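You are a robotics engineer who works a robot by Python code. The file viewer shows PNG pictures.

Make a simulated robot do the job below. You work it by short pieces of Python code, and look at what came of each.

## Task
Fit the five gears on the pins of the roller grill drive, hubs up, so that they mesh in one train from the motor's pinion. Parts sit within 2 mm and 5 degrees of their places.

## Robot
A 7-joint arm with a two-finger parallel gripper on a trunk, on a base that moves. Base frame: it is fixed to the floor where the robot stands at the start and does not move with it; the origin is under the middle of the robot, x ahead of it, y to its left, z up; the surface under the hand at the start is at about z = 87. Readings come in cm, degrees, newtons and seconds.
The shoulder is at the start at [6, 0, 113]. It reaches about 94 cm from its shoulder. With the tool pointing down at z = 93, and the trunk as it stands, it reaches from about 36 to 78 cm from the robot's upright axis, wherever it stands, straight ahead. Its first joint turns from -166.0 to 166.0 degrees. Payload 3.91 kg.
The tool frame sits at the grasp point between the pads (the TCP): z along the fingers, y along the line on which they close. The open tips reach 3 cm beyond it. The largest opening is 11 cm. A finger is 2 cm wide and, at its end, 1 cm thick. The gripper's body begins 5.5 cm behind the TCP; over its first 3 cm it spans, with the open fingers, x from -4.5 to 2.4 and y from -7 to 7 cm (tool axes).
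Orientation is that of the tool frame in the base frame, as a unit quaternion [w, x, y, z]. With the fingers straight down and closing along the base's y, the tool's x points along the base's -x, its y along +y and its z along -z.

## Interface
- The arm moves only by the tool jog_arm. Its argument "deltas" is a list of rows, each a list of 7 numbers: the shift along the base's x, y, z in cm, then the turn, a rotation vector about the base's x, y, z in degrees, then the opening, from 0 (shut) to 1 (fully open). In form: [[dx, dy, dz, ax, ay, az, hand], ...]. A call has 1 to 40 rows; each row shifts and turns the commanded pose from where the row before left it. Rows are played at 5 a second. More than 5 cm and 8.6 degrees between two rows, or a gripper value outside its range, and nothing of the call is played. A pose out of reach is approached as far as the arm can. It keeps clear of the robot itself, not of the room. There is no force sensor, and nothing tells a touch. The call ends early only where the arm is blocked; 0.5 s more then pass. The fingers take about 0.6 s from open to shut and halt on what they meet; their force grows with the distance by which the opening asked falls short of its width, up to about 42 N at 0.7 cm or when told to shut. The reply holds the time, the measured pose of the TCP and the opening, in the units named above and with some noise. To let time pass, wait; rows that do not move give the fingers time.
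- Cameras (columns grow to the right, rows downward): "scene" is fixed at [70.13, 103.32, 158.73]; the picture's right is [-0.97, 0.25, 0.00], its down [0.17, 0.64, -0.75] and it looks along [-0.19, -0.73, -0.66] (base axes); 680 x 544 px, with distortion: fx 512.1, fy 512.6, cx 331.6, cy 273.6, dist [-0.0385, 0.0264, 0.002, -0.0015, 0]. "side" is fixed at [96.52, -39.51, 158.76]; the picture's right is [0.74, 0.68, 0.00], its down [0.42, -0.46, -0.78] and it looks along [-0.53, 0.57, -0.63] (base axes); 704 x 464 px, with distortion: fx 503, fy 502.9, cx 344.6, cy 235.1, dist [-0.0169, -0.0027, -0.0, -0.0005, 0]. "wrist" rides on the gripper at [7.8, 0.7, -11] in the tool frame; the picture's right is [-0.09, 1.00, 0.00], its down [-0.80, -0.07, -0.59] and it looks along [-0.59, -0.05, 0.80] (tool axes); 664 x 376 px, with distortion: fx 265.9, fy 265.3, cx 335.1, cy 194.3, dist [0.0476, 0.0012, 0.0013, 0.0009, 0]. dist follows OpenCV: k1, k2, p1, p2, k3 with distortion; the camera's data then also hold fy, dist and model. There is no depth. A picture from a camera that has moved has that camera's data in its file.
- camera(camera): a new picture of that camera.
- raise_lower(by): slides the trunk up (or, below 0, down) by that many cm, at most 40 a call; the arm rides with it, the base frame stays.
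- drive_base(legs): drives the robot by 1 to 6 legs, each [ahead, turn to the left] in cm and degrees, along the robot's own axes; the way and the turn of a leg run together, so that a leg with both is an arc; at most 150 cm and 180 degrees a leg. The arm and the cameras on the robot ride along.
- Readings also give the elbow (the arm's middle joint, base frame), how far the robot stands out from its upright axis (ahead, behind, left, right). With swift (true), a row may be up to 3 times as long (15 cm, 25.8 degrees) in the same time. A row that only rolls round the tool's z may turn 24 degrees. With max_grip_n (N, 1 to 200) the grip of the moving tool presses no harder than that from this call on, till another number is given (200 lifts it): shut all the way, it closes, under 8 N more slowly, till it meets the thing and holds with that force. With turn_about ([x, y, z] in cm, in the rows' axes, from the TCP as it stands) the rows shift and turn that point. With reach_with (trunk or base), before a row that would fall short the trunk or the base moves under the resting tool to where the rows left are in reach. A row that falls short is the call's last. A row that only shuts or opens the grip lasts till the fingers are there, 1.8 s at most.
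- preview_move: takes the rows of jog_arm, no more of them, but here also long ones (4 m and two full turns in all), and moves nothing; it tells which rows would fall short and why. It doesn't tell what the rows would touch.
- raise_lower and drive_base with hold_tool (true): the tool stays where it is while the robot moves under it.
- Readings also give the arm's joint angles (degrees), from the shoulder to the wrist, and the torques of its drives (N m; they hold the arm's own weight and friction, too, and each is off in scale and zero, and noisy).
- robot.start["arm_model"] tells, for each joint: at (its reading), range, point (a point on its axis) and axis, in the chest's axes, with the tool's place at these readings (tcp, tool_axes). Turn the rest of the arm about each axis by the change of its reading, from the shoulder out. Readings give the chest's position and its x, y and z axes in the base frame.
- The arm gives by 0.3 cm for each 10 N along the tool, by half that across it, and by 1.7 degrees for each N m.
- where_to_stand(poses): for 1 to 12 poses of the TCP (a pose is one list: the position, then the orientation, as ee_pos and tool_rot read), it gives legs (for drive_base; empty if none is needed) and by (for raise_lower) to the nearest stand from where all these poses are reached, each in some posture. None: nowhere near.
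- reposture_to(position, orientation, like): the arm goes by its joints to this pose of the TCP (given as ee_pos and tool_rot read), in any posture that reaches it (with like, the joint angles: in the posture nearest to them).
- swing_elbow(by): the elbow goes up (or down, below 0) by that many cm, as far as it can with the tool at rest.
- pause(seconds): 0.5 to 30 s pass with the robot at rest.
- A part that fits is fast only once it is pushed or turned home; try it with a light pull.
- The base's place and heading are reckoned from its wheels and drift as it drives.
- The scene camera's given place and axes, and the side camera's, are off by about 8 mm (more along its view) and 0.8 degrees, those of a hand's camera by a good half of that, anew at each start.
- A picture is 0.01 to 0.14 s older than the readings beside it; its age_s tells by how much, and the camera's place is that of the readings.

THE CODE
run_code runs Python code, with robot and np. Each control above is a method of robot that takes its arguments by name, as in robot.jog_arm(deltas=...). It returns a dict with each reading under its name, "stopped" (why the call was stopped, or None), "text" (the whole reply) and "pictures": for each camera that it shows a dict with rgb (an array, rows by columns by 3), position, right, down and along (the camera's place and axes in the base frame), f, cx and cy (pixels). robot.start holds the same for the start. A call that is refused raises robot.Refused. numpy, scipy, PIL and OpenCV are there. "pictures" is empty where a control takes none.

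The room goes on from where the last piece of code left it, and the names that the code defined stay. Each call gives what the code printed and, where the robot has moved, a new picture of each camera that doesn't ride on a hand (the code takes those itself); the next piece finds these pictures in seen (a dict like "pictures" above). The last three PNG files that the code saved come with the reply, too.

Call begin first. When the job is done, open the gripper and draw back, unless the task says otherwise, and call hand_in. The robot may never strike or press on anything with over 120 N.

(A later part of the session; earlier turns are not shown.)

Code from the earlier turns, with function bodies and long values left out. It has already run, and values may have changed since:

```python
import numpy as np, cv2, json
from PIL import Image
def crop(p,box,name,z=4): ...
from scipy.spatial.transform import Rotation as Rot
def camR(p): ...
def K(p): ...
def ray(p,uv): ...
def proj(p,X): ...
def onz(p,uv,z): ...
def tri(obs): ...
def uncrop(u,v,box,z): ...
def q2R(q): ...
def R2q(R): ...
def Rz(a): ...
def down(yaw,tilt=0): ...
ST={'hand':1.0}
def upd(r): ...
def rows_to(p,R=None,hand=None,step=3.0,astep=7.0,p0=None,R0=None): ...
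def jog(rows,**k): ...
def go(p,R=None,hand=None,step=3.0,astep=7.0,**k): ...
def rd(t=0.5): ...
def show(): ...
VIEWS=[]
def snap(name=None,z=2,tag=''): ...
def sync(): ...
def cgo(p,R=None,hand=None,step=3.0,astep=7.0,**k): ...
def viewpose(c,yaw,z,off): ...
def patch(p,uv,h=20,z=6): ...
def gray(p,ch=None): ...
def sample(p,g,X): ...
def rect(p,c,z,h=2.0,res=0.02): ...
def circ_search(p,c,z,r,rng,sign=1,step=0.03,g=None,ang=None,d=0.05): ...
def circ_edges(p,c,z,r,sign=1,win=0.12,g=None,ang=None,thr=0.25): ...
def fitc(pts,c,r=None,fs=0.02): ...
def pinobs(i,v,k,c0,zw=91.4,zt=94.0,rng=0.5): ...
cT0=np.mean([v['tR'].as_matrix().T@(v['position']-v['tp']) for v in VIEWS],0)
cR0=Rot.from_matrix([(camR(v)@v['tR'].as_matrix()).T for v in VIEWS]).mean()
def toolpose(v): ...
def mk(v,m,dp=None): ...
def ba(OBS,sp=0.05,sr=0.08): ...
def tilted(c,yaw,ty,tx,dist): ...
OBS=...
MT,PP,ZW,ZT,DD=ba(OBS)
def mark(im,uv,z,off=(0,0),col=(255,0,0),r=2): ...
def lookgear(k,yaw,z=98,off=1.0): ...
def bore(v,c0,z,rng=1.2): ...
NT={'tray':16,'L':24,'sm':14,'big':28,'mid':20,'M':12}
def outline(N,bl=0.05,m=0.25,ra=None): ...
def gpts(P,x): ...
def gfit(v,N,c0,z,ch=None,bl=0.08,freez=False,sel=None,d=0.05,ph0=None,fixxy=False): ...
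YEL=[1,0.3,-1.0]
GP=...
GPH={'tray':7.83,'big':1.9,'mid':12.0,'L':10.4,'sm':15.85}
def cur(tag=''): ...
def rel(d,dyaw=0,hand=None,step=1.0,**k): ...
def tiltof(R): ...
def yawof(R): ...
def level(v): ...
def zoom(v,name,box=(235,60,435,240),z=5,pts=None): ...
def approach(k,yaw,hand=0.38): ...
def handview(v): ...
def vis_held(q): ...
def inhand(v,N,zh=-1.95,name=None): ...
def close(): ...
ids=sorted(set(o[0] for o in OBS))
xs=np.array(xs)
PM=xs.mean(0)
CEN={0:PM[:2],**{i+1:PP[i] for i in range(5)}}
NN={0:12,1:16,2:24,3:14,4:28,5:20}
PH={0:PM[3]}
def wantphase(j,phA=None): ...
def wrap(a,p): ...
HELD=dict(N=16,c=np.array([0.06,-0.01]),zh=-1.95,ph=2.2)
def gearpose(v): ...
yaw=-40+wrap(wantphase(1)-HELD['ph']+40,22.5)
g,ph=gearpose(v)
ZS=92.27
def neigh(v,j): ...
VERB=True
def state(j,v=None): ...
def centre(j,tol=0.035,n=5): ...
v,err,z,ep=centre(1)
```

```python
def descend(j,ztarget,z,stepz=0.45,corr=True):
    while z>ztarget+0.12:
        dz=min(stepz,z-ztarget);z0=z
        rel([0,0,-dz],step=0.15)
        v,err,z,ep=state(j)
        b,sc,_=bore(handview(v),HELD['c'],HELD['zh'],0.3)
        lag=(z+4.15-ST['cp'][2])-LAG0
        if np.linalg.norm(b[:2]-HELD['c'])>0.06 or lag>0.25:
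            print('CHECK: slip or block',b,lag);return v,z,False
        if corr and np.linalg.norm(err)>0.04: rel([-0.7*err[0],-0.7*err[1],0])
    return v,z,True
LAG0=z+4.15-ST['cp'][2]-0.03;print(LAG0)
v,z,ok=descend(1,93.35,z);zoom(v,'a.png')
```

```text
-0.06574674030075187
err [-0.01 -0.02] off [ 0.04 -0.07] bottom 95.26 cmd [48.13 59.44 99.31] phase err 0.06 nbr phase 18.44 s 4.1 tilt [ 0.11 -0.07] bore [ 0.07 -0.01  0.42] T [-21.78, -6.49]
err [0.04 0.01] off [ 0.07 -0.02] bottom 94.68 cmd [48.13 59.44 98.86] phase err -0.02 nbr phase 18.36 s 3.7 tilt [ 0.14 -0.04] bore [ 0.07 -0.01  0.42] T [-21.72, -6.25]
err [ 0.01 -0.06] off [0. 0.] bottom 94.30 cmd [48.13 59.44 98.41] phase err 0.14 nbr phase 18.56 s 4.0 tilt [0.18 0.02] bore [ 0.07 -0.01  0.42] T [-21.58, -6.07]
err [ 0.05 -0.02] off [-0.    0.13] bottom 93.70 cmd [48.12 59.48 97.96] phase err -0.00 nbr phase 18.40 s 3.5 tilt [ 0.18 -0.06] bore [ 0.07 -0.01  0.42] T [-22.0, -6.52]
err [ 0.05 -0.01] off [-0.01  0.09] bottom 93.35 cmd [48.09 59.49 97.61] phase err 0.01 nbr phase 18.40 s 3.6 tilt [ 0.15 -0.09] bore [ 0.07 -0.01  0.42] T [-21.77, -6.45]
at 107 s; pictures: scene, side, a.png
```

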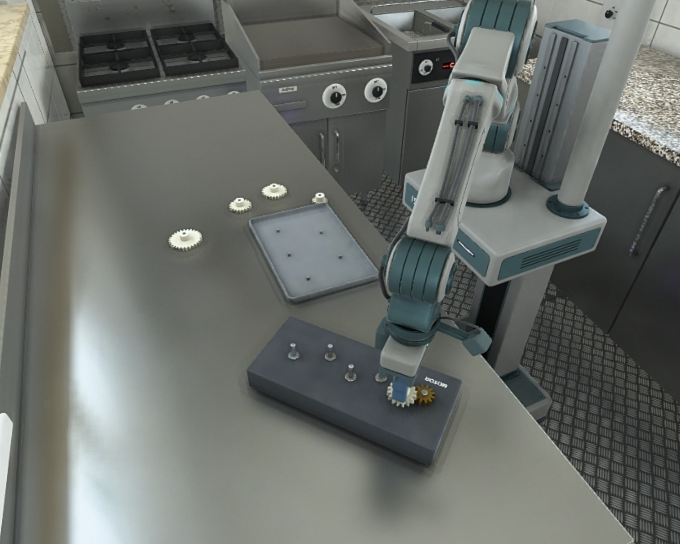

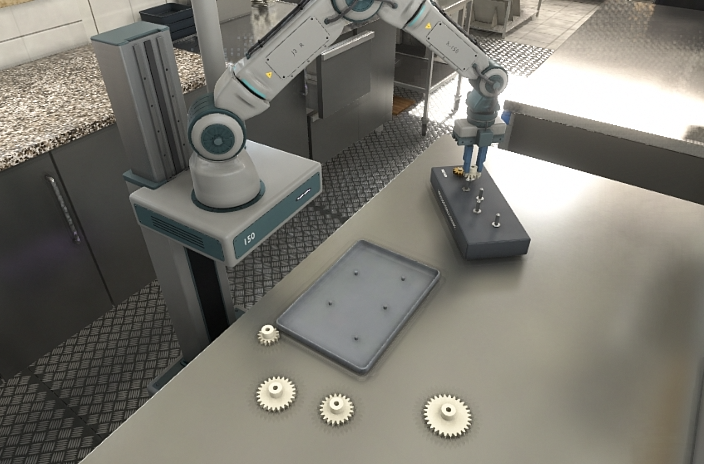

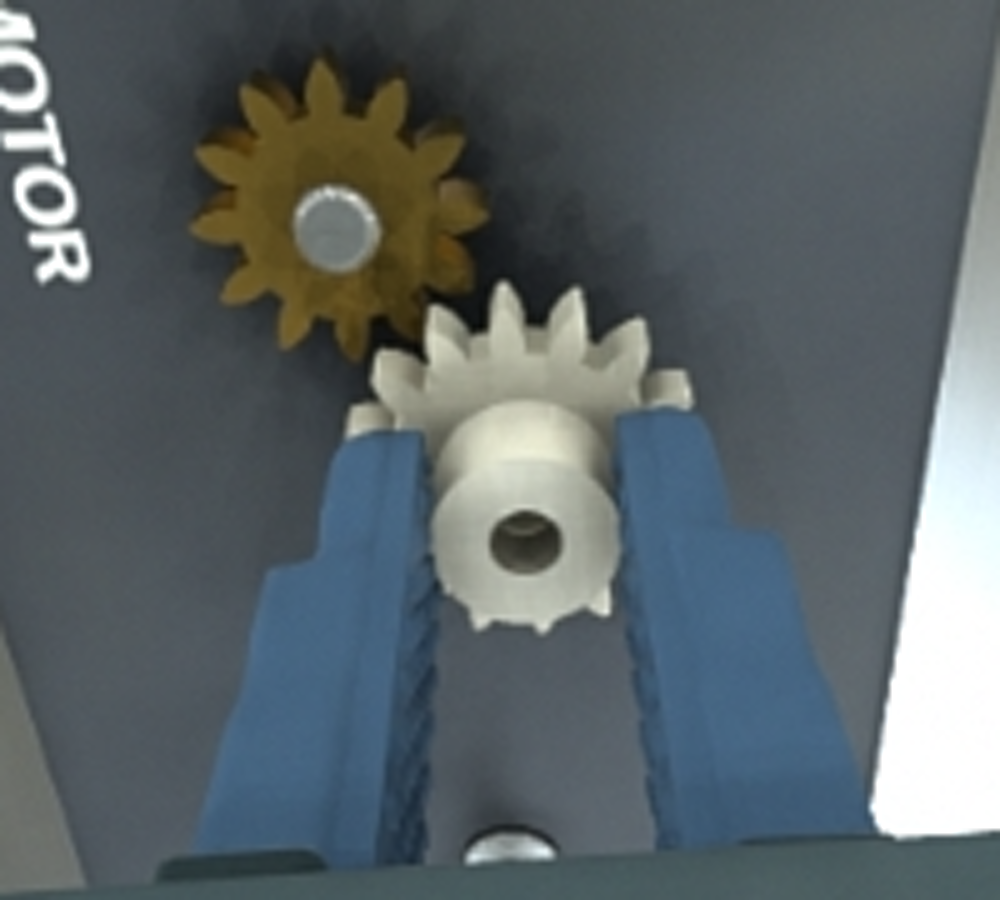

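```python
v,z,ok=descend(1,92.3,z,stepz=0.35,corr=False);zoom(v,'a.png')
```

```text
err [ 0.01 -0.01] off [0.01 0.01] bottom 93.08 cmd [48.05 59.5  97.26] phase err 0.02 nbr phase 18.46 s 3.3 tilt [ 0.21 -0.11] bore [ 0.06 -0.01  0.42] T [-21.23, -5.81]
err [ 0.01 -0.02] off [0.04 0.05] bottom 92.77 cmd [48.05 59.5  96.91] phase err 0.30 nbr phase 18.66 s 3.2 tilt [0.17 0.02] bore [ 0.06 -0.01  0.42] T [-21.12, -5.46]
err [ 0.01 -0.02] off [ 0.06 -0.01] bottom 92.35 cmd [48.05 59.5  96.56] phase err 0.09 nbr phase 18.40 s 3.3 tilt [0.18 0.06] bore [ 0.07 -0.    0.43] T [-20.96, -4.99]
at 111 s; pictures: scene, side, a.png
```

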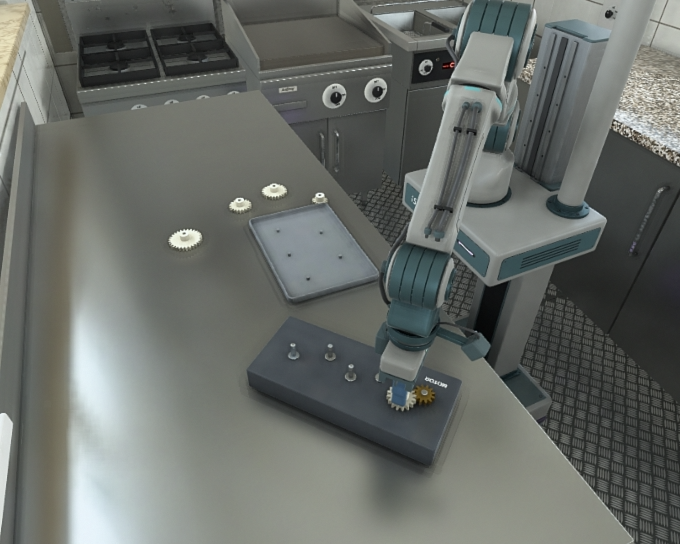

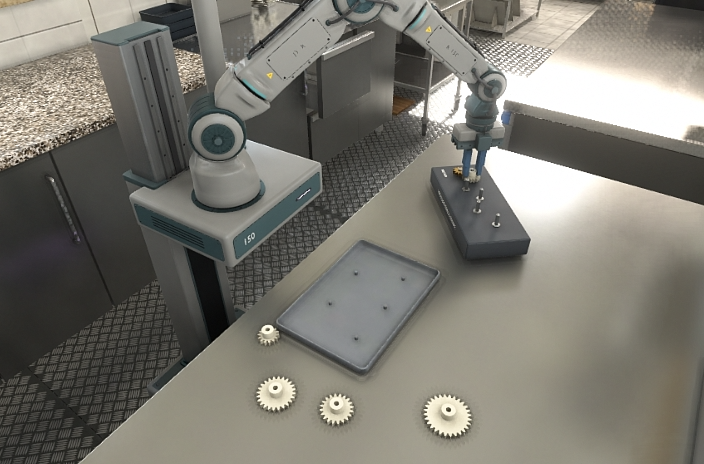

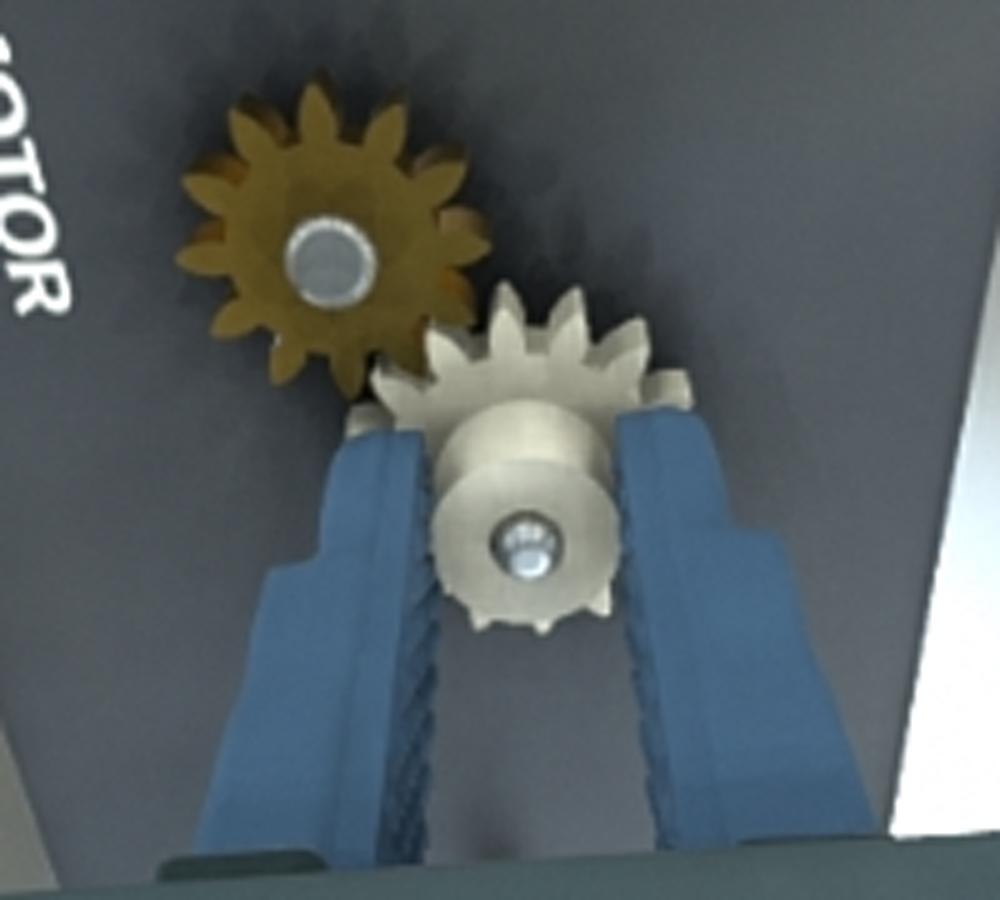

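```python
def release():
    jog([[0,0,0,0,0,0,0.24],[0,0,0,0,0,0,0.28],[0,0,0,0,0,0,0.33]]);rd(0.5)
    v=cur('rel');print('after release bore in hand',bore(handview(v),HELD['c'],HELD['zh'],0.4)[0].round(3),'w',v['w'])
    rel([0,0,2.5],step=0.7)
def survey(js,name='a.png',back=0.0):
    v=cur('survey')
    for j in js:
        ch=YEL if j==0 else None
        def sel(X):
            ok=np.ones(len(X),bool)
            for n in (j-1,j+1):
                if n in js: ok&=np.linalg.norm(X[:,:2]-CEN[n],axis=1)>NN[n]/8+0.3
            return ok.astype(float)
        x,s_=gfit(v,NN[j],CEN[j],ZS+0.8,ch=ch,sel=sel)
        x2,s2=gfit(v,NN[j],x,ZS+0.8,ch=ch,sel=sel,freez=True,ph0=x[3])
        PH[j]=x[3]
        print(j,'off',x[:2]-CEN[j],'phase',round(x[3],2),'s',round(s_,1),'free z',round(x2[2],2),'mesh err',round(wrap(x[3]-wantphase(j),360/NN[j]),2) if j>0 and j-1 in PH else None)
    crop(v,(0,0,664,260),name,2);return v
release()
cgo([CEN[1][0]+1.5,CEN[1][1]-1.5,100.5],hand=1.0,step=1.5)
v=survey([0,1]);zoom(v,'b.png',box=(235,20,435,200))
```

```text
after release bore in hand [0.07 0.07 0.43] w 3.6
0 off [-0.    0.17] phase 18.49 s 4.4 free z 93.15 mesh err None
1 off [-0.03  0.19] phase 7.8 s 7.3 free z 93.2 mesh err -0.11
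at 116 s; pictures: scene, side, a.png, b.png
```

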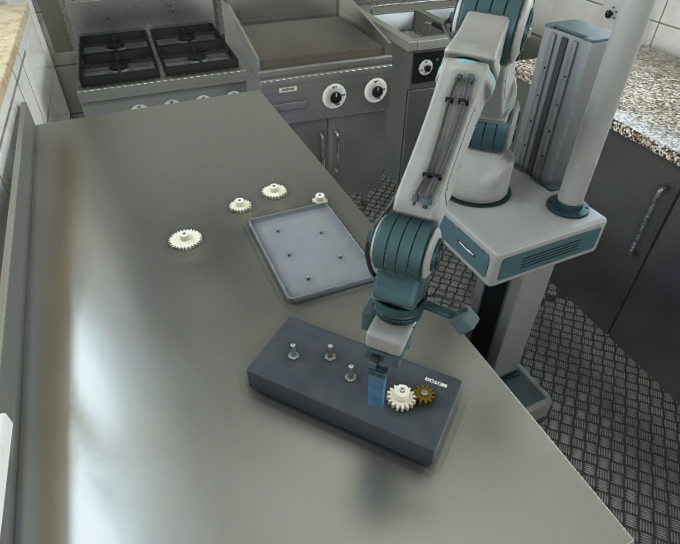

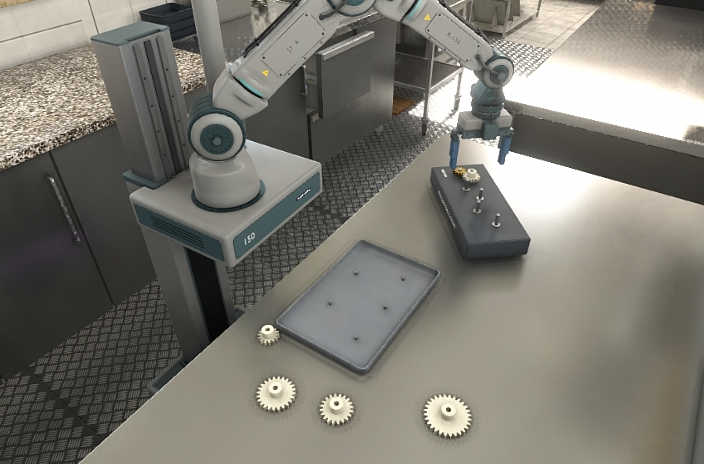

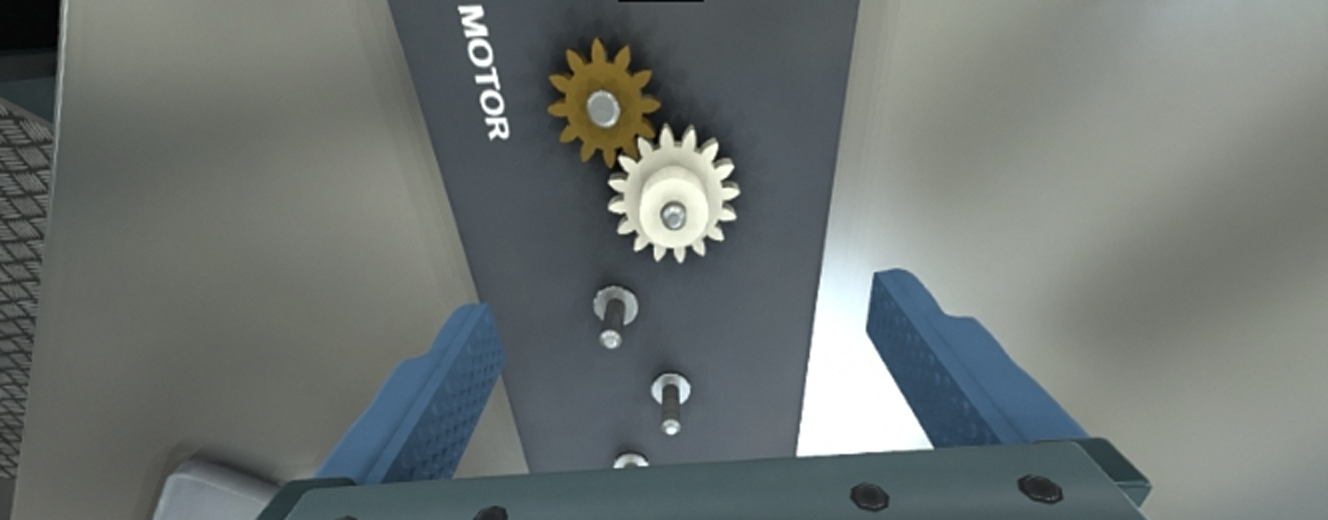

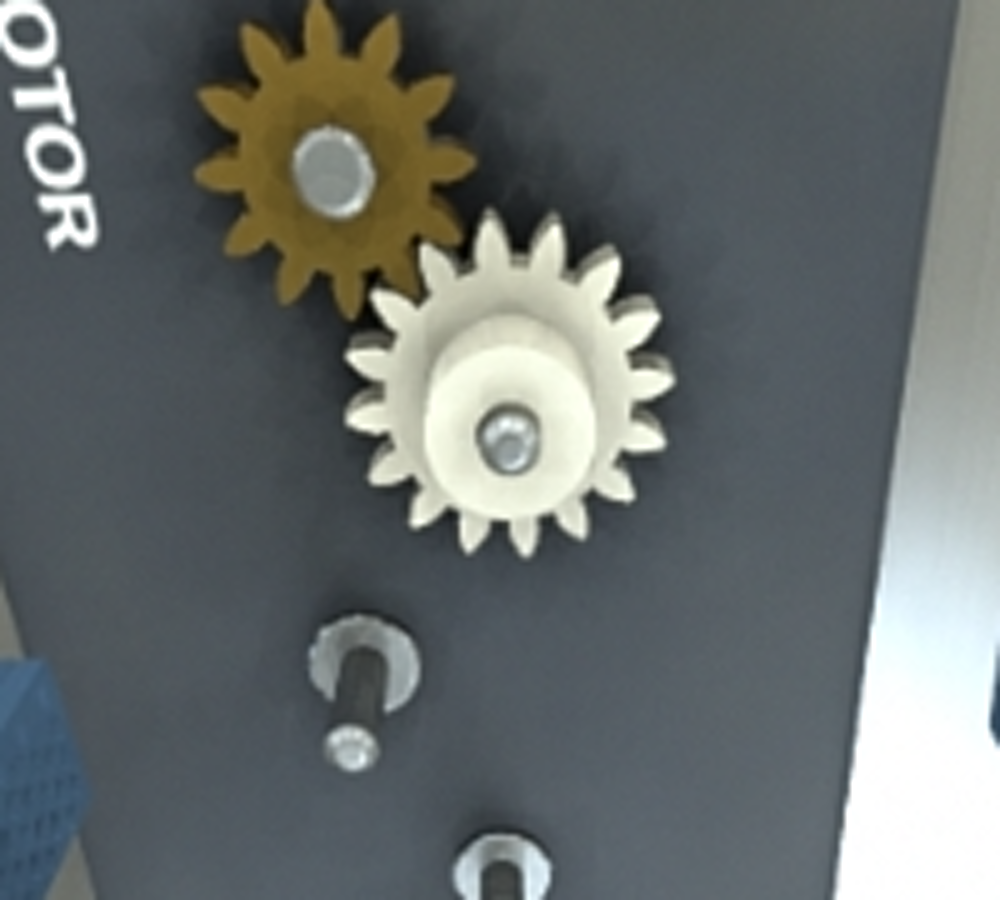

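```python
print([ (o[1],onz(v,o[2],ZW if o[1][0]=='w' else ZT)[:2]-CEN[int(o[1][1])]) for k in '23' for o in pinobs(0,v,k,CEN[int(k)],ZW,ZT,0.4)])
rel([0,0,4],step=2)
cgo([56,20,104],down(-40));cgo([*GP['L'][:2],100],down(-40))
v=approach('L',-40);zoom(v,'a.png')
x,s_=gfit(handview(v),24,[0,0],-3.35,sel=lambda X:(X[:,0]<-1.3).astype(float));print(x,s_)
```

```text
[('w2', array([-0.02,  0.21])), ('t2', array([-0.01,  0.21])), ('w3', array([-0.04,  0.24])), ('t3', array([-0.03,  0.21]))]
bore [ 55.77 -12.23   0.41] 12.3 tcp [ 55.82 -12.06  95.23] [0.13 0.44]
bore [ 55.77 -12.25   0.41] 11.1 tcp [ 55.7  -12.31  92.64] [-0.14 -0.01]
bore [ 55.7  -12.28   0.42] 11.2 tcp [ 55.74 -12.36  91.24] [-0.14  0.  ]
in tool [0.08 0.05 2.04]
p [ 55.77 -12.31  91.22] rpy [ -0.04   0.11 -40.13] w 4.2 J [32.1, 40.7, -10.6, 107.3, 12.3, 33.2, -0.2] T [-0.38, -19.43, -1.33, -4.48, -0.06, 0.04, 0.02] chest [7.21, 11.37, 112.68]
[-0.13  0.04 -3.35  5.3 ] 2.5580672979631043
at 128 s; pictures: scene, side, a.png
```

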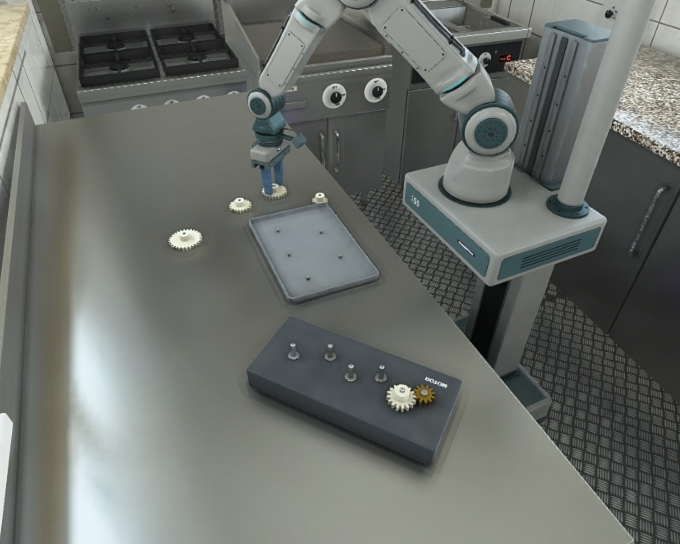

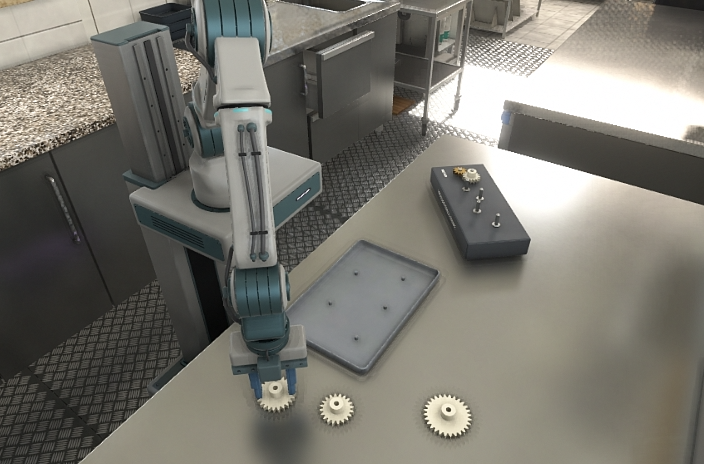

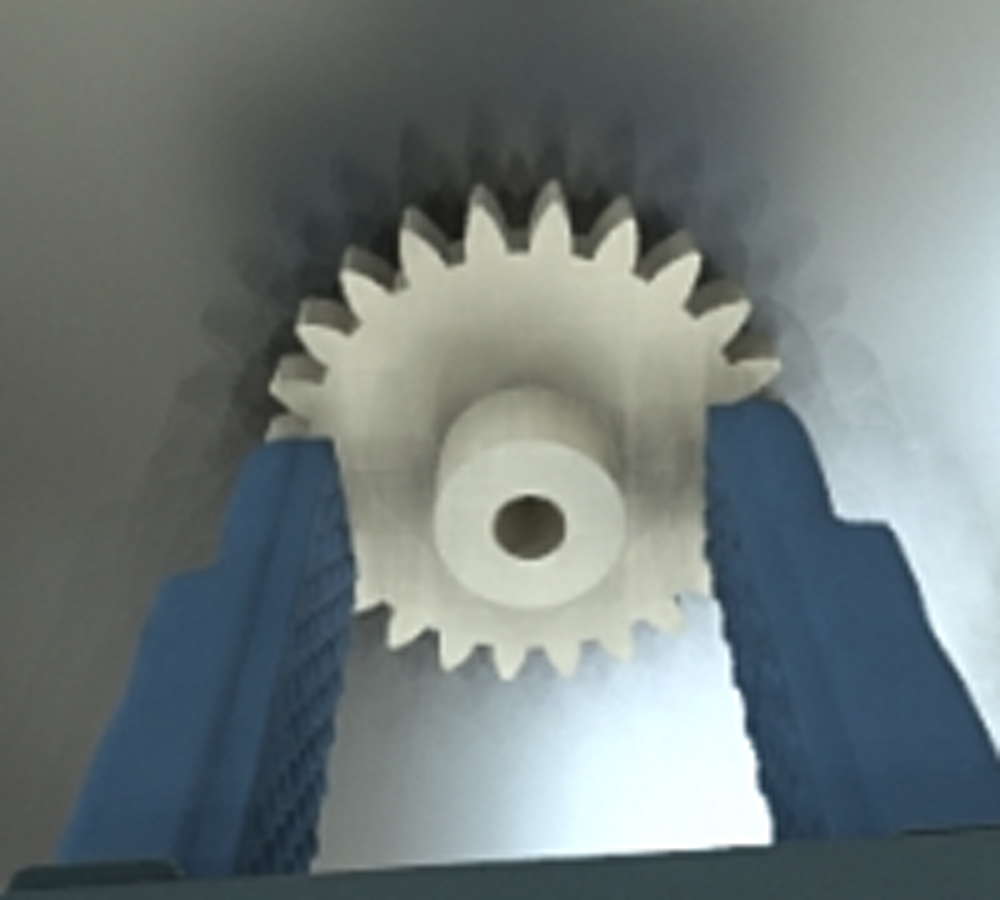

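```python
def grab(k,v):
    N=NT[k];zs=[]
    f,sc,e=bore(v,GP[k],GP[k][2]+1.4,0.6);d=f[:2]-v['TP'][:2]
    rel([d[0],d[1],GP[k][2]+3.33-v['TP'][2]]);v=cur();zs.append(v['TP'][2])
    f,sc,e=bore(v,GP[k],GP[k][2]+1.4,0.6)
    if sc<7: raise RuntimeError('bore not seen')
    close();v=cur();zs.append(v['TP'][2]);zh=GP[k][2]+1.4-np.mean(zs);print('zh',zh,zs)
    f,x,x2=inhand(v,N,zh,name='a.png')
    print('expected phase',(GPH[k]-yawof(v['TR']))%(360/N))
    HELD.update(N=N,c=f[:2].copy(),zh=zh,ph=x[3])
    rel([0,0,1.0],step=0.5);rel([0,0,5],step=1.5)
    v=cur();b,sc,_=bore(handview(v),HELD['c'],zh,0.4);print('lifted bore',b.round(3),sc,v['w'])
    return v
def hover(j,yaw0=-40):
    yaw=yaw0+wrap(wantphase(j)-HELD['ph']-yaw0,360/NN[j]);print('yaw',yaw)
    cgo([*ST['cp'][:2],104.5],step=2)
    cgo([*CEN[j],104.5],Rz(yaw-yawof(ST['cR']))*ST['cR'])
    v=cur('h');g,ph=gearpose(v);print(g,ph,tiltof(v['TR']))
    cgo(ST['cp']+[*(CEN[j]-g[:2]),95.7-g[2]],level(v)*ST['cR'],step=1)
    v=cur('h');crop(v,(0,0,664,260),'b.png',2);show()
    return state(j,v)
v=grab('L',v)
v,err,z,ep=hover(2)
```

```text
p [ 55.75 -12.35  91.04] rpy [ -0.04   0.11 -40.13] w 2.09 J [32.0, 40.7, -10.5, 107.5, 12.4, 33.0, -0.2] T [-0.46, -18.99, -1.41, -4.28, -0.08, 0.0, 0.02] chest [7.21, 11.37, 112.68]
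zh -1.8847290987041845 [np.float64(91.10259706838112), np.float64(91.06686112902726)]
held: bore [ 0.02 -0.01  0.42] 9.4 hub [-0.01 -0.01  1.09] teeth [ 0.02 -0.02 -3.28  5.31] 2.88 phase fixed-centre 5.41 2.88
expected phase 5.474320683398652
lifted bore [ 0.02 -0.01  0.42] 10.438232224999298 2.09
yaw -47.45566318569453
[ 50.08  54.98 100.26] -42.29341149505534 [-0.07  0.07]
p [49.8  54.87 99.78] rpy [ -0.05   0.1  -47.65] w 2.09 J [-40.4, 38.9, -2.1, 90.9, 1.7, 50.2, 95.5] T [-0.48, -20.8, -0.09, -6.32, -0.05, 0.06, 0.01] chest [7.21, 11.39, 112.68]
   hub [48.25 59.76  1.15] teeth [48.32 59.73 93.07  7.77] 7.01
err [-0.04 -0.05] off [0.04 0.07] bottom 95.71 cmd [49.64 54.79 99.94] phase err -0.14 nbr phase 7.77 s 7.0 tilt [-0.06  0.06] bore [ 0.02 -0.01  0.42] T [-20.8, -6.32]
at 143 s; pictures: scene, side, a.png, b.png
```

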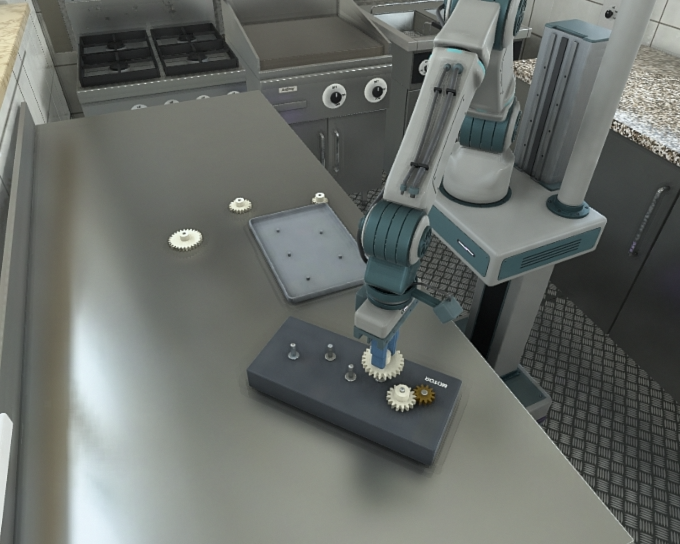

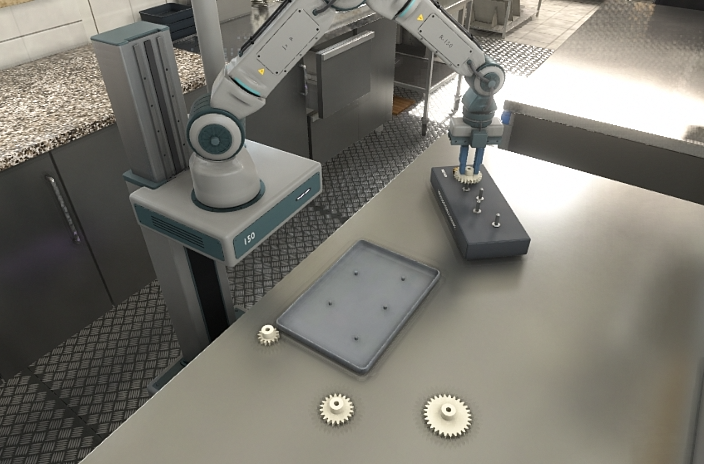

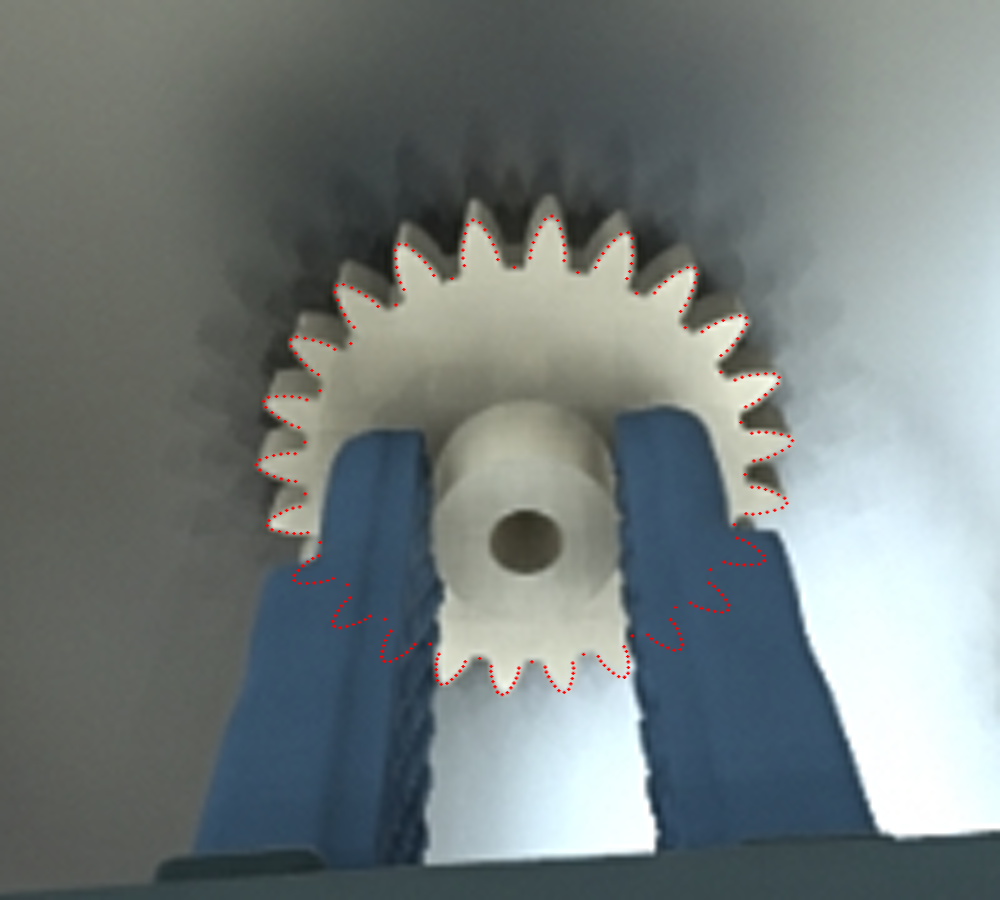

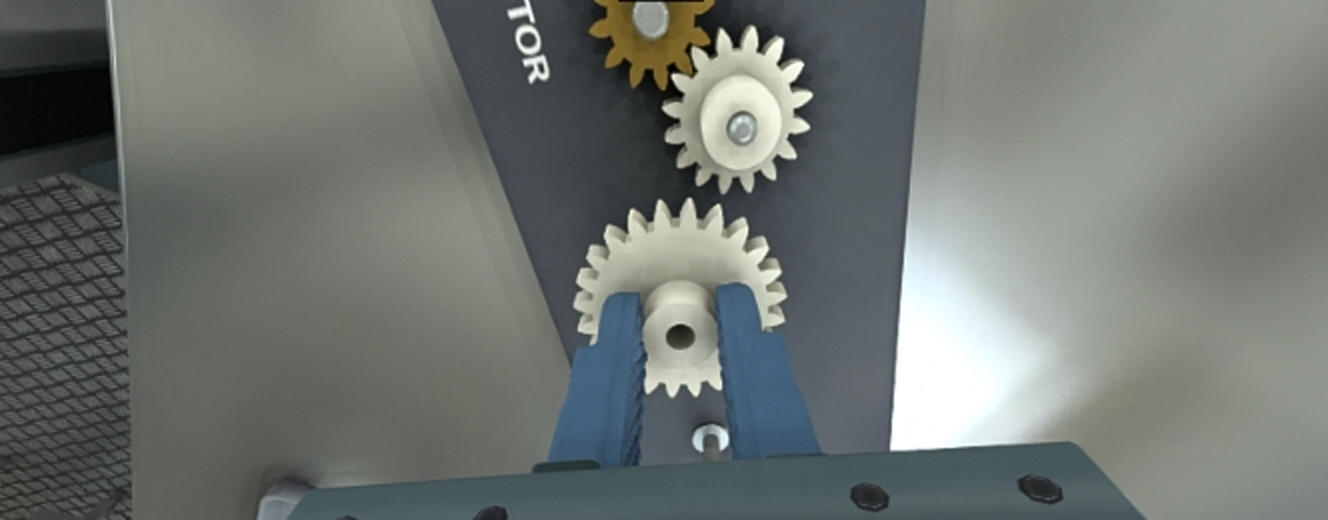

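```python
VERB=False
def descend(j,ztarget,z,stepz=0.45,corr=True):
    while z>ztarget+0.12:
        dz=min(stepz,z-ztarget)
        rel([0,0,-dz],step=0.15)
        v,err,z,ep=state(j)
        b,sc,_=bore(handview(v),HELD['c'],HELD['zh'],0.3)
        lag=(z-ST['cp'][2])-LAG0
        if (sc>5 and np.linalg.norm(b[:2]-HELD['c'])>0.06) or lag>0.27:
            print('CHECK: slip or block',b,sc,lag);return v,z,False
        if corr and np.linalg.norm(err)>0.04: rel([-0.7*err[0],-0.7*err[1],0])
    return v,z,True
v,err,z,ep=centre(2)
LAG0=z-ST['cp'][2]
v,z,ok=descend(2,93.35,z);zoom(v,'a.png',box=(235,20,435,220),z=4)
```

```text
err [-0.04 -0.05] off [0.04 0.07] bottom 95.71 cmd [49.64 54.79 99.94] phase err -0.13 nbr phase 7.78 s 7.1 tilt [-0.06  0.06] bore [ 0.02 -0.01  0.41] T [-20.39, -6.34]
err [ 0.05 -0.06] off [-0.    0.08] bottom 95.81 cmd [49.68 54.85 99.94] phase err -0.22 nbr phase 7.69 s 7.0 tilt [-0.02  0.07] bore [ 0.02 -0.01  0.42] T [-20.58, -6.14]
err [-0.03 -0.01] off [-0.02  0.07] bottom 95.71 cmd [49.62 54.9  99.94] phase err -0.23 nbr phase 7.69 s 7.2 tilt [-0.05  0.02] bore [ 0.02 -0.01  0.42] T [-20.56, -6.17]
err [-0.07  0.02] off [0.02 0.11] bottom 95.34 cmd [49.62 54.9  99.49] phase err -0.24 nbr phase 7.70 s 6.6 tilt [-0.04  0.03] bore [ 0.02 -0.01  0.42] T [-20.67, -6.14]
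err [-0.07 -0.03] off [-0.01  0.06] bottom 94.90 cmd [49.67 54.88 99.04] phase err -0.15 nbr phase 7.75 s 7.1 tilt [-0.04 -0.53] bore [ 0.02 -0.01  0.42] T [-20.52, -6.21]
err [0.03 0.02] off [-0.04  0.04] bottom 94.58 cmd [49.72 54.9  98.59] phase err -0.07 nbr phase 7.79 s 6.5 tilt [-0.12 -0.54] bore [ 0.02 -0.01  0.42] T [-20.74, -6.38]
err [0.01 0.02] off [-0.01  0.04] bottom 94.09 cmd [49.69 54.89 98.14] phase err -0.08 nbr phase 7.82 s 6.4 tilt [-0.06 -0.52] bore [ 0.02 -0.01  0.42] T [-20.91, -5.98]
err [ 0.03 -0.01] off [-0.07  0.11] bottom 93.61 cmd [49.69 54.89 97.69] phase err -0.10 nbr phase 7.81 s 5.9 tilt [-0.07 -0.52] bore [ 0.02 -0.01  0.42] T [-21.15, -6.13]
err [ 0.02 -0.02] off [-0.06  0.03] bottom 93.24 cmd [49.69 54.89 97.44] phase err -0.06 nbr phase 7.80 s 5.9 tilt [-0.03 -0.52] bore [ 0.01 -0.01  0.42] T [-21.02, -6.01]
at 156 s; pictures: scene, side, a.png
```

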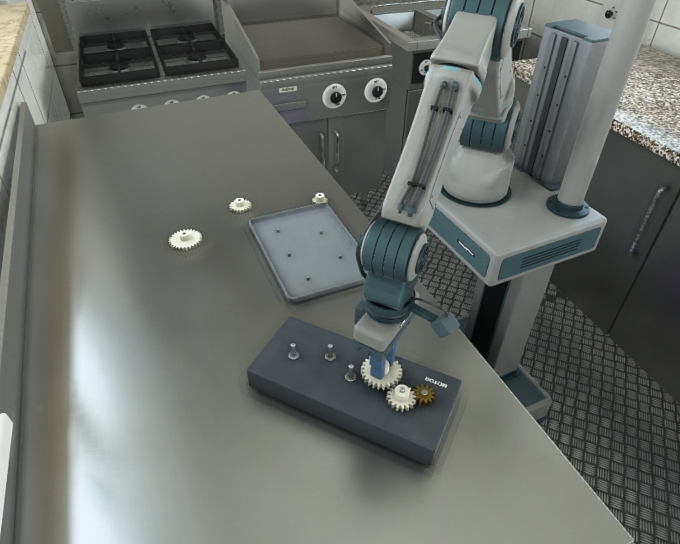

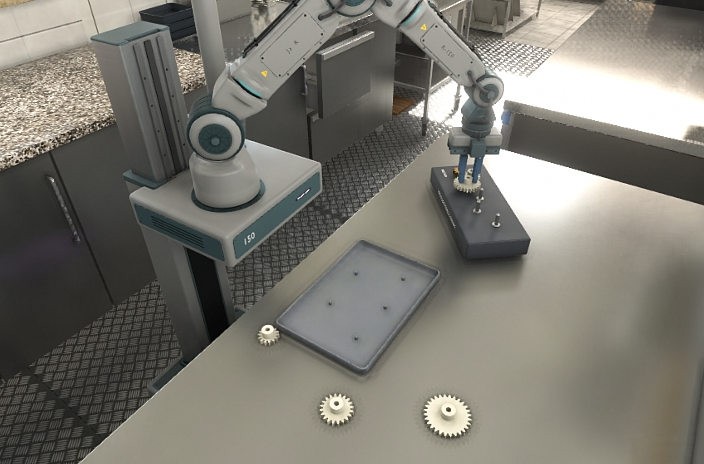

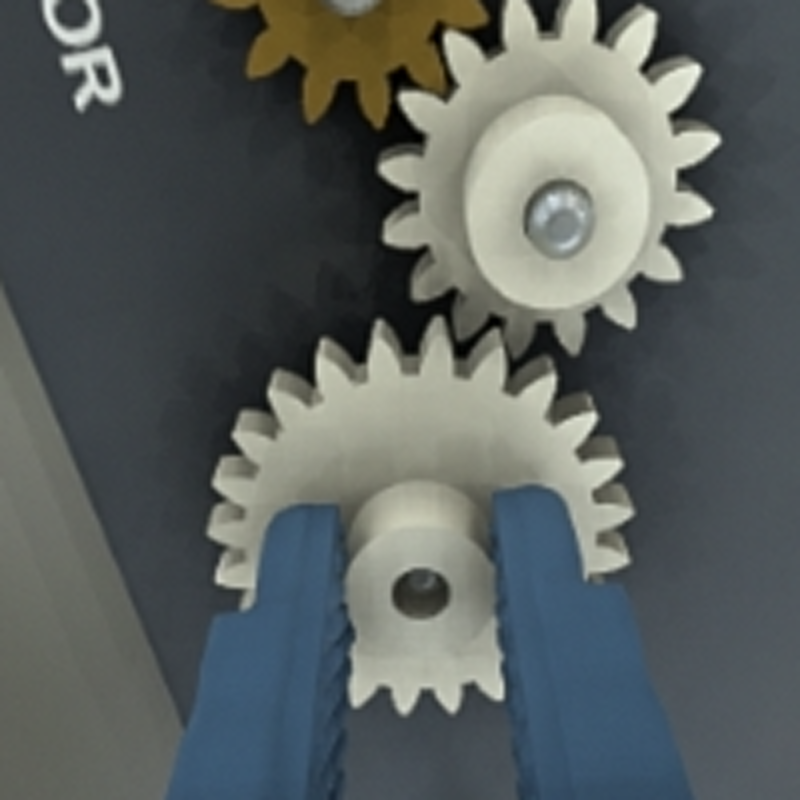

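```python
def seat(j,z):
    v,z,ok=descend(j,92.28,z,stepz=0.35,corr=False);zoom(v,'c.png',box=(235,20,435,220),z=4)
    if ok:
        release()
        c=(CEN[j]+CEN[j-1])/2+Rz(yawof(ST['cR'])).apply([2.0,0,0])[:2]
        cgo([c[0],c[1],101.5],hand=1.0,step=1.5)
        v=survey([n for n in (j-2,j-1,j) if n>=0])
    return v,z,ok
v,z,ok=seat(2,z)
```

```text
err [ 0.01 -0.02] off [-0.04  0.12] bottom 92.93 cmd [49.69 54.89 97.09] phase err -0.15 nbr phase 7.73 s 6.0 tilt [-0.06 -0.52] bore [ 0.02 -0.01  0.42] T [-21.12, -5.95]
err [ 0.   -0.01] off [0.   0.03] bottom 92.66 cmd [49.69 54.89 96.74] phase err -0.14 nbr phase 7.76 s 6.2 tilt [-0.04 -0.49] bore [ 0.02 -0.01  0.43] T [-21.1, -6.1]
err [-0.03 -0.03] off [ 0.07 -0.01] bottom 92.38 cmd [49.69 54.89 96.39] phase err -0.08 nbr phase 7.80 s 6.0 tilt [-0.19 -0.38] bore [ 0.02 -0.    0.43] T [-19.62, -5.45]
after release bore in hand [0.08 0.   0.43] w 3.6
0 off [0.03 0.06] phase 18.58 s 2.8 free z 93.3 mesh err None
1 off [0.02 0.08] phase 7.72 s 6.6 free z 93.32 mesh err -0.11
2 off [0.03 0.03] phase 3.07 s 7.0 free z 93.22 mesh err 0.17
at 165 s; pictures: scene, side, c.png, a.png
```

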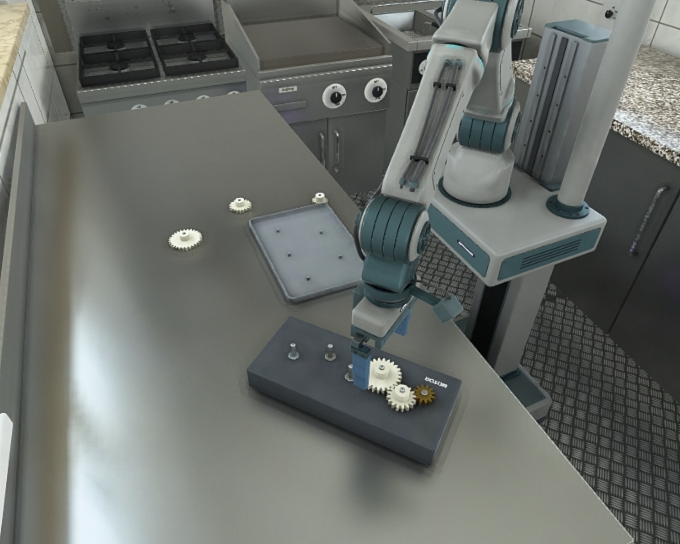

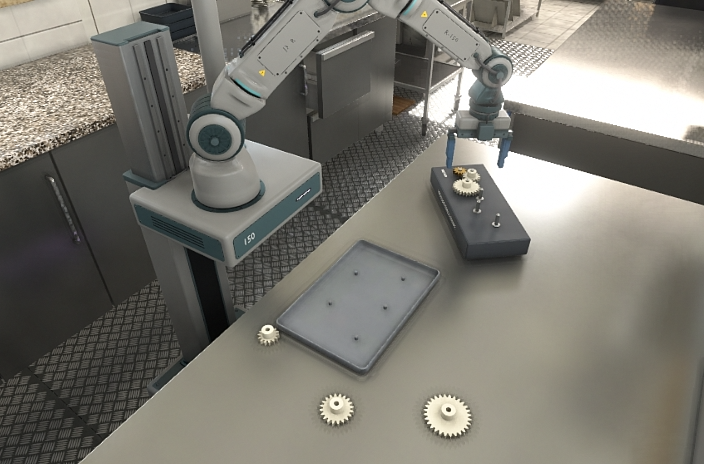

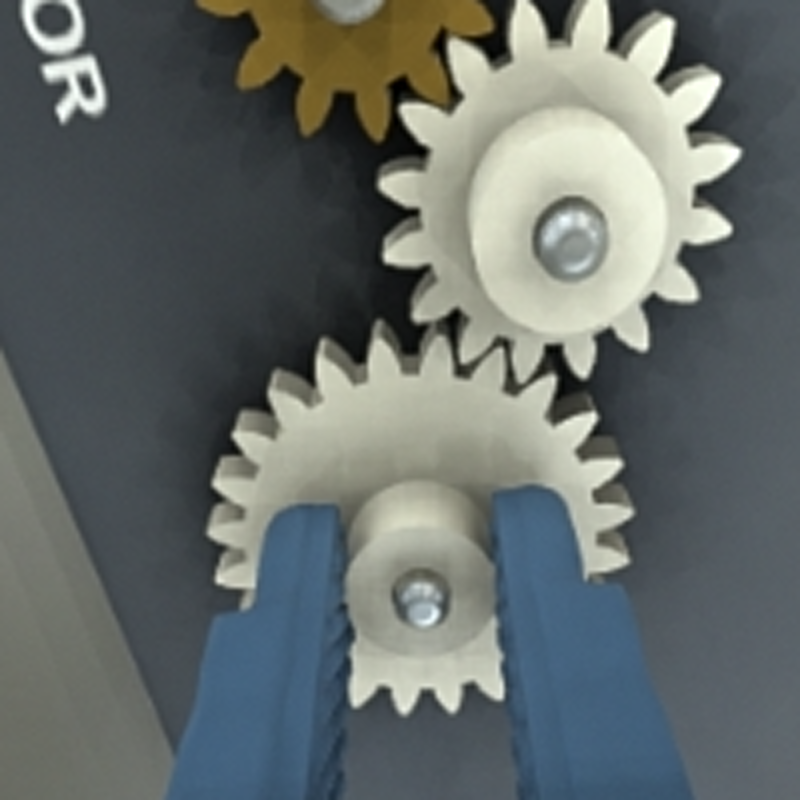

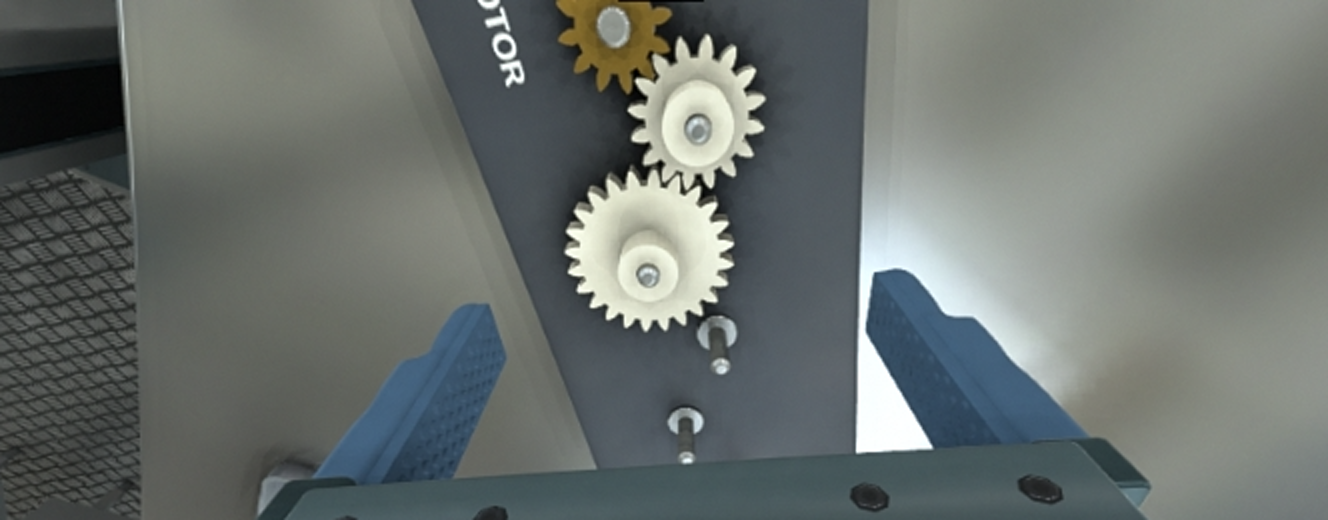

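```python
rel([0,0,3],step=2)
cgo([52,20,104],down(-60));cgo([*GP['sm'][:2],99],down(-81));show()
print(robot.preview_move(deltas=rows_to([*GP['sm'][:2],90.8],down(-81),p0=ST['cp'],R0=ST['cR']))['text'])
v=cur();crop(v,(0,0,664,260),'a.png',2)
im=rect(v,GP['sm'],88.5,5,0.0125)
for sy in(-1,1):
    q=np.array([down(-81).apply([x,sy*y,0])[:2] for x,y in[(-1,2.1),(1,2.1),(1,3.2),(-1,3.2)]])
    cv2.polylines(im,[np.int32(np.c_[400-q[:,1]/0.0125,400-q[:,0]/0.0125])],True,(255,0,0),1)
Image.fromarray(im).save('b.png')
```

```text
p [45.5  -4.81 98.91] rpy [  0.11   0.4  -80.92] w 11.0 J [19.3, 19.4, -21.3, 130.8, 13.6, 32.0, 40.1] T [0.33, -12.94, -1.62, -4.06, -0.08, -0.04, -0.02] chest [7.21, 11.38, 112.58]
every row is in reach
at 171 s; pictures: scene, side, a.png, b.png
```

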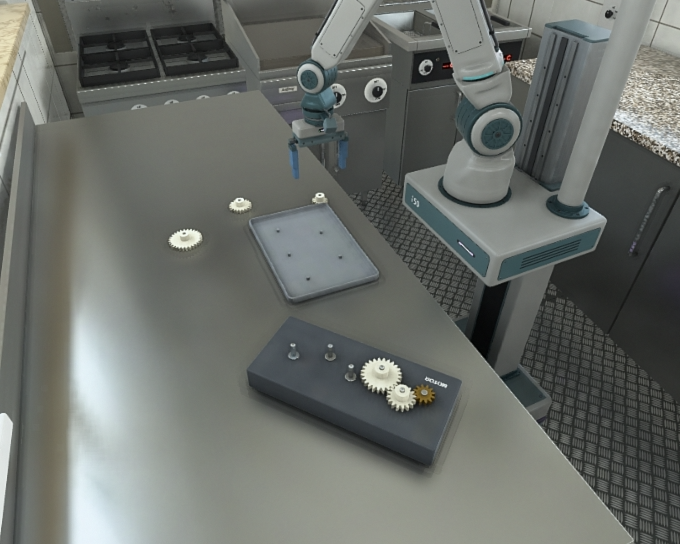

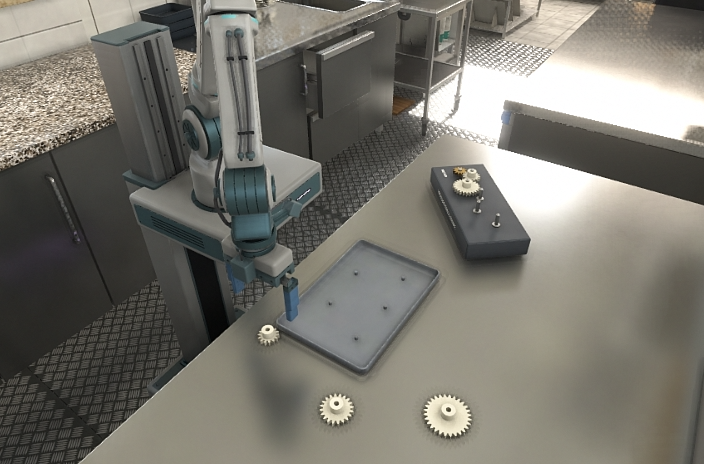

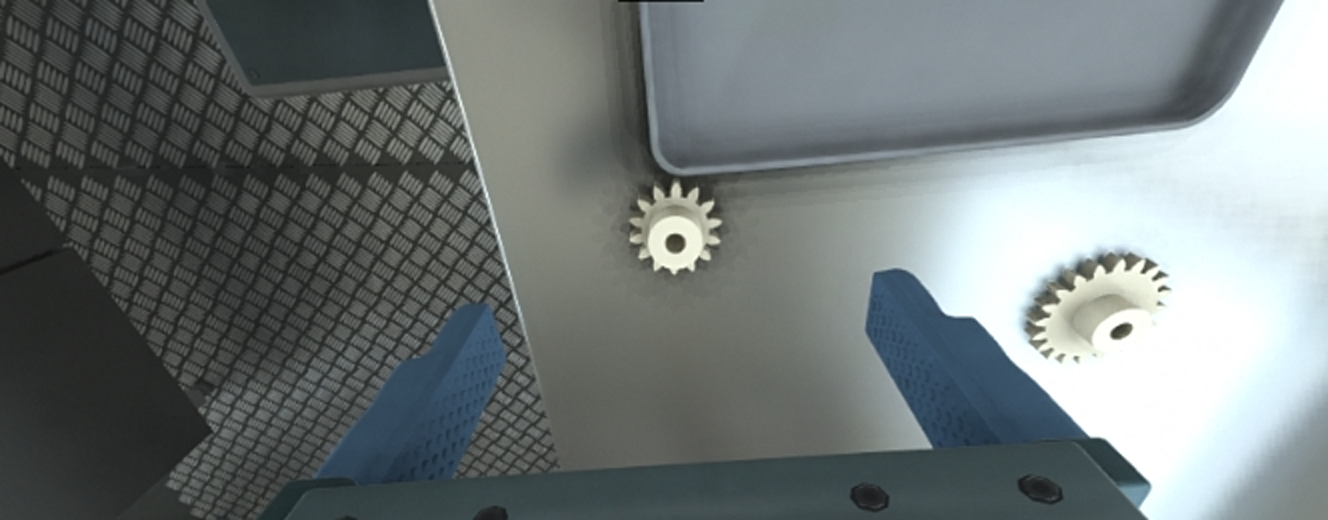

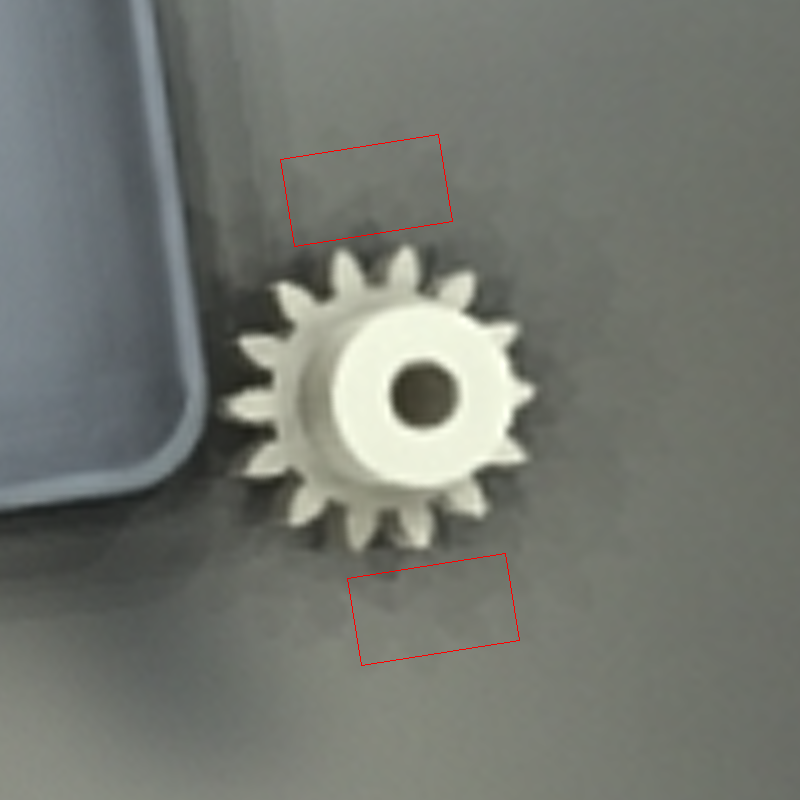

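```python
v=approach('sm',-81)
v=grab('sm',v)
v,err,z,ep=hover(3,-30)
```

```text
bore [45.43 -5.03  0.41] 11.7 tcp [45.53 -4.89 95.27] [-0.16  0.14]
bore [45.48 -4.98  0.42] 10.1 tcp [45.49 -4.94 92.64] [0.11 0.09]
bore [45.46 -4.91  0.41] 9.7 tcp [45.47 -4.88 91.07] [0.15 0.1 ]
in tool [-0.03 -0.03  1.87]
p [45.42 -4.92 91.06] rpy [  0.25   0.06 -80.83] w 4.18 J [26.4, 30.5, -13.7, 132.0, 21.4, 19.5, 32.5] T [-0.47, -15.08, -0.95, -2.94, -0.06, 0.07, -0.01] chest [7.21, 11.37, 112.58]
p [45.41 -4.93 91.21] rpy [  0.09   0.07 -80.83] w 2.07 J [26.4, 30.2, -13.9, 132.1, 21.3, 19.7, 32.4] T [-0.4, -14.62, -1.06, -3.06, -0.07, 0.03, -0.01] chest [7.21, 11.37, 112.58]
zh -2.005944324118161 [np.float64(91.14389391978), np.float64(91.26799472845633)]
held: bore [-0.06 -0.01  0.41] 6.6 hub [-0.06 -0.01  1.09] teeth [-0.06 -0.01 -3.41 19.34] 1.58 phase fixed-centre 19.09 1.58
expected phase 19.534097341572
lifted bore [-0.05 -0.01  0.41] 7.797919685899089 2.07
yaw -30.84286181427655
[ 54.52  53.54 100.09] -11.522876620259169 [-0.09  0.2 ]
p [ 54.33  53.61 100.06] rpy [  0.2   -0.3  -30.85] w 2.07 J [-32.3, 41.4, 3.9, 85.7, -3.5, 52.8, 78.4] T [-0.29, -21.37, 0.58, -6.48, -0.05, 0.03, 0.02] chest [7.21, 11.4, 112.6]
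err [-0.15  0.12] off [0.05 0.05] bottom 95.84 cmd [ 54.36  53.52 100.11] phase err 0.15 nbr phase 3.17 s 6.9 tilt [ 0.34 -0.01] bore [-0.06 -0.01  0.41] T [-21.37, -6.48]
at 191 s; pictures: scene, side, a.png, b.png
```

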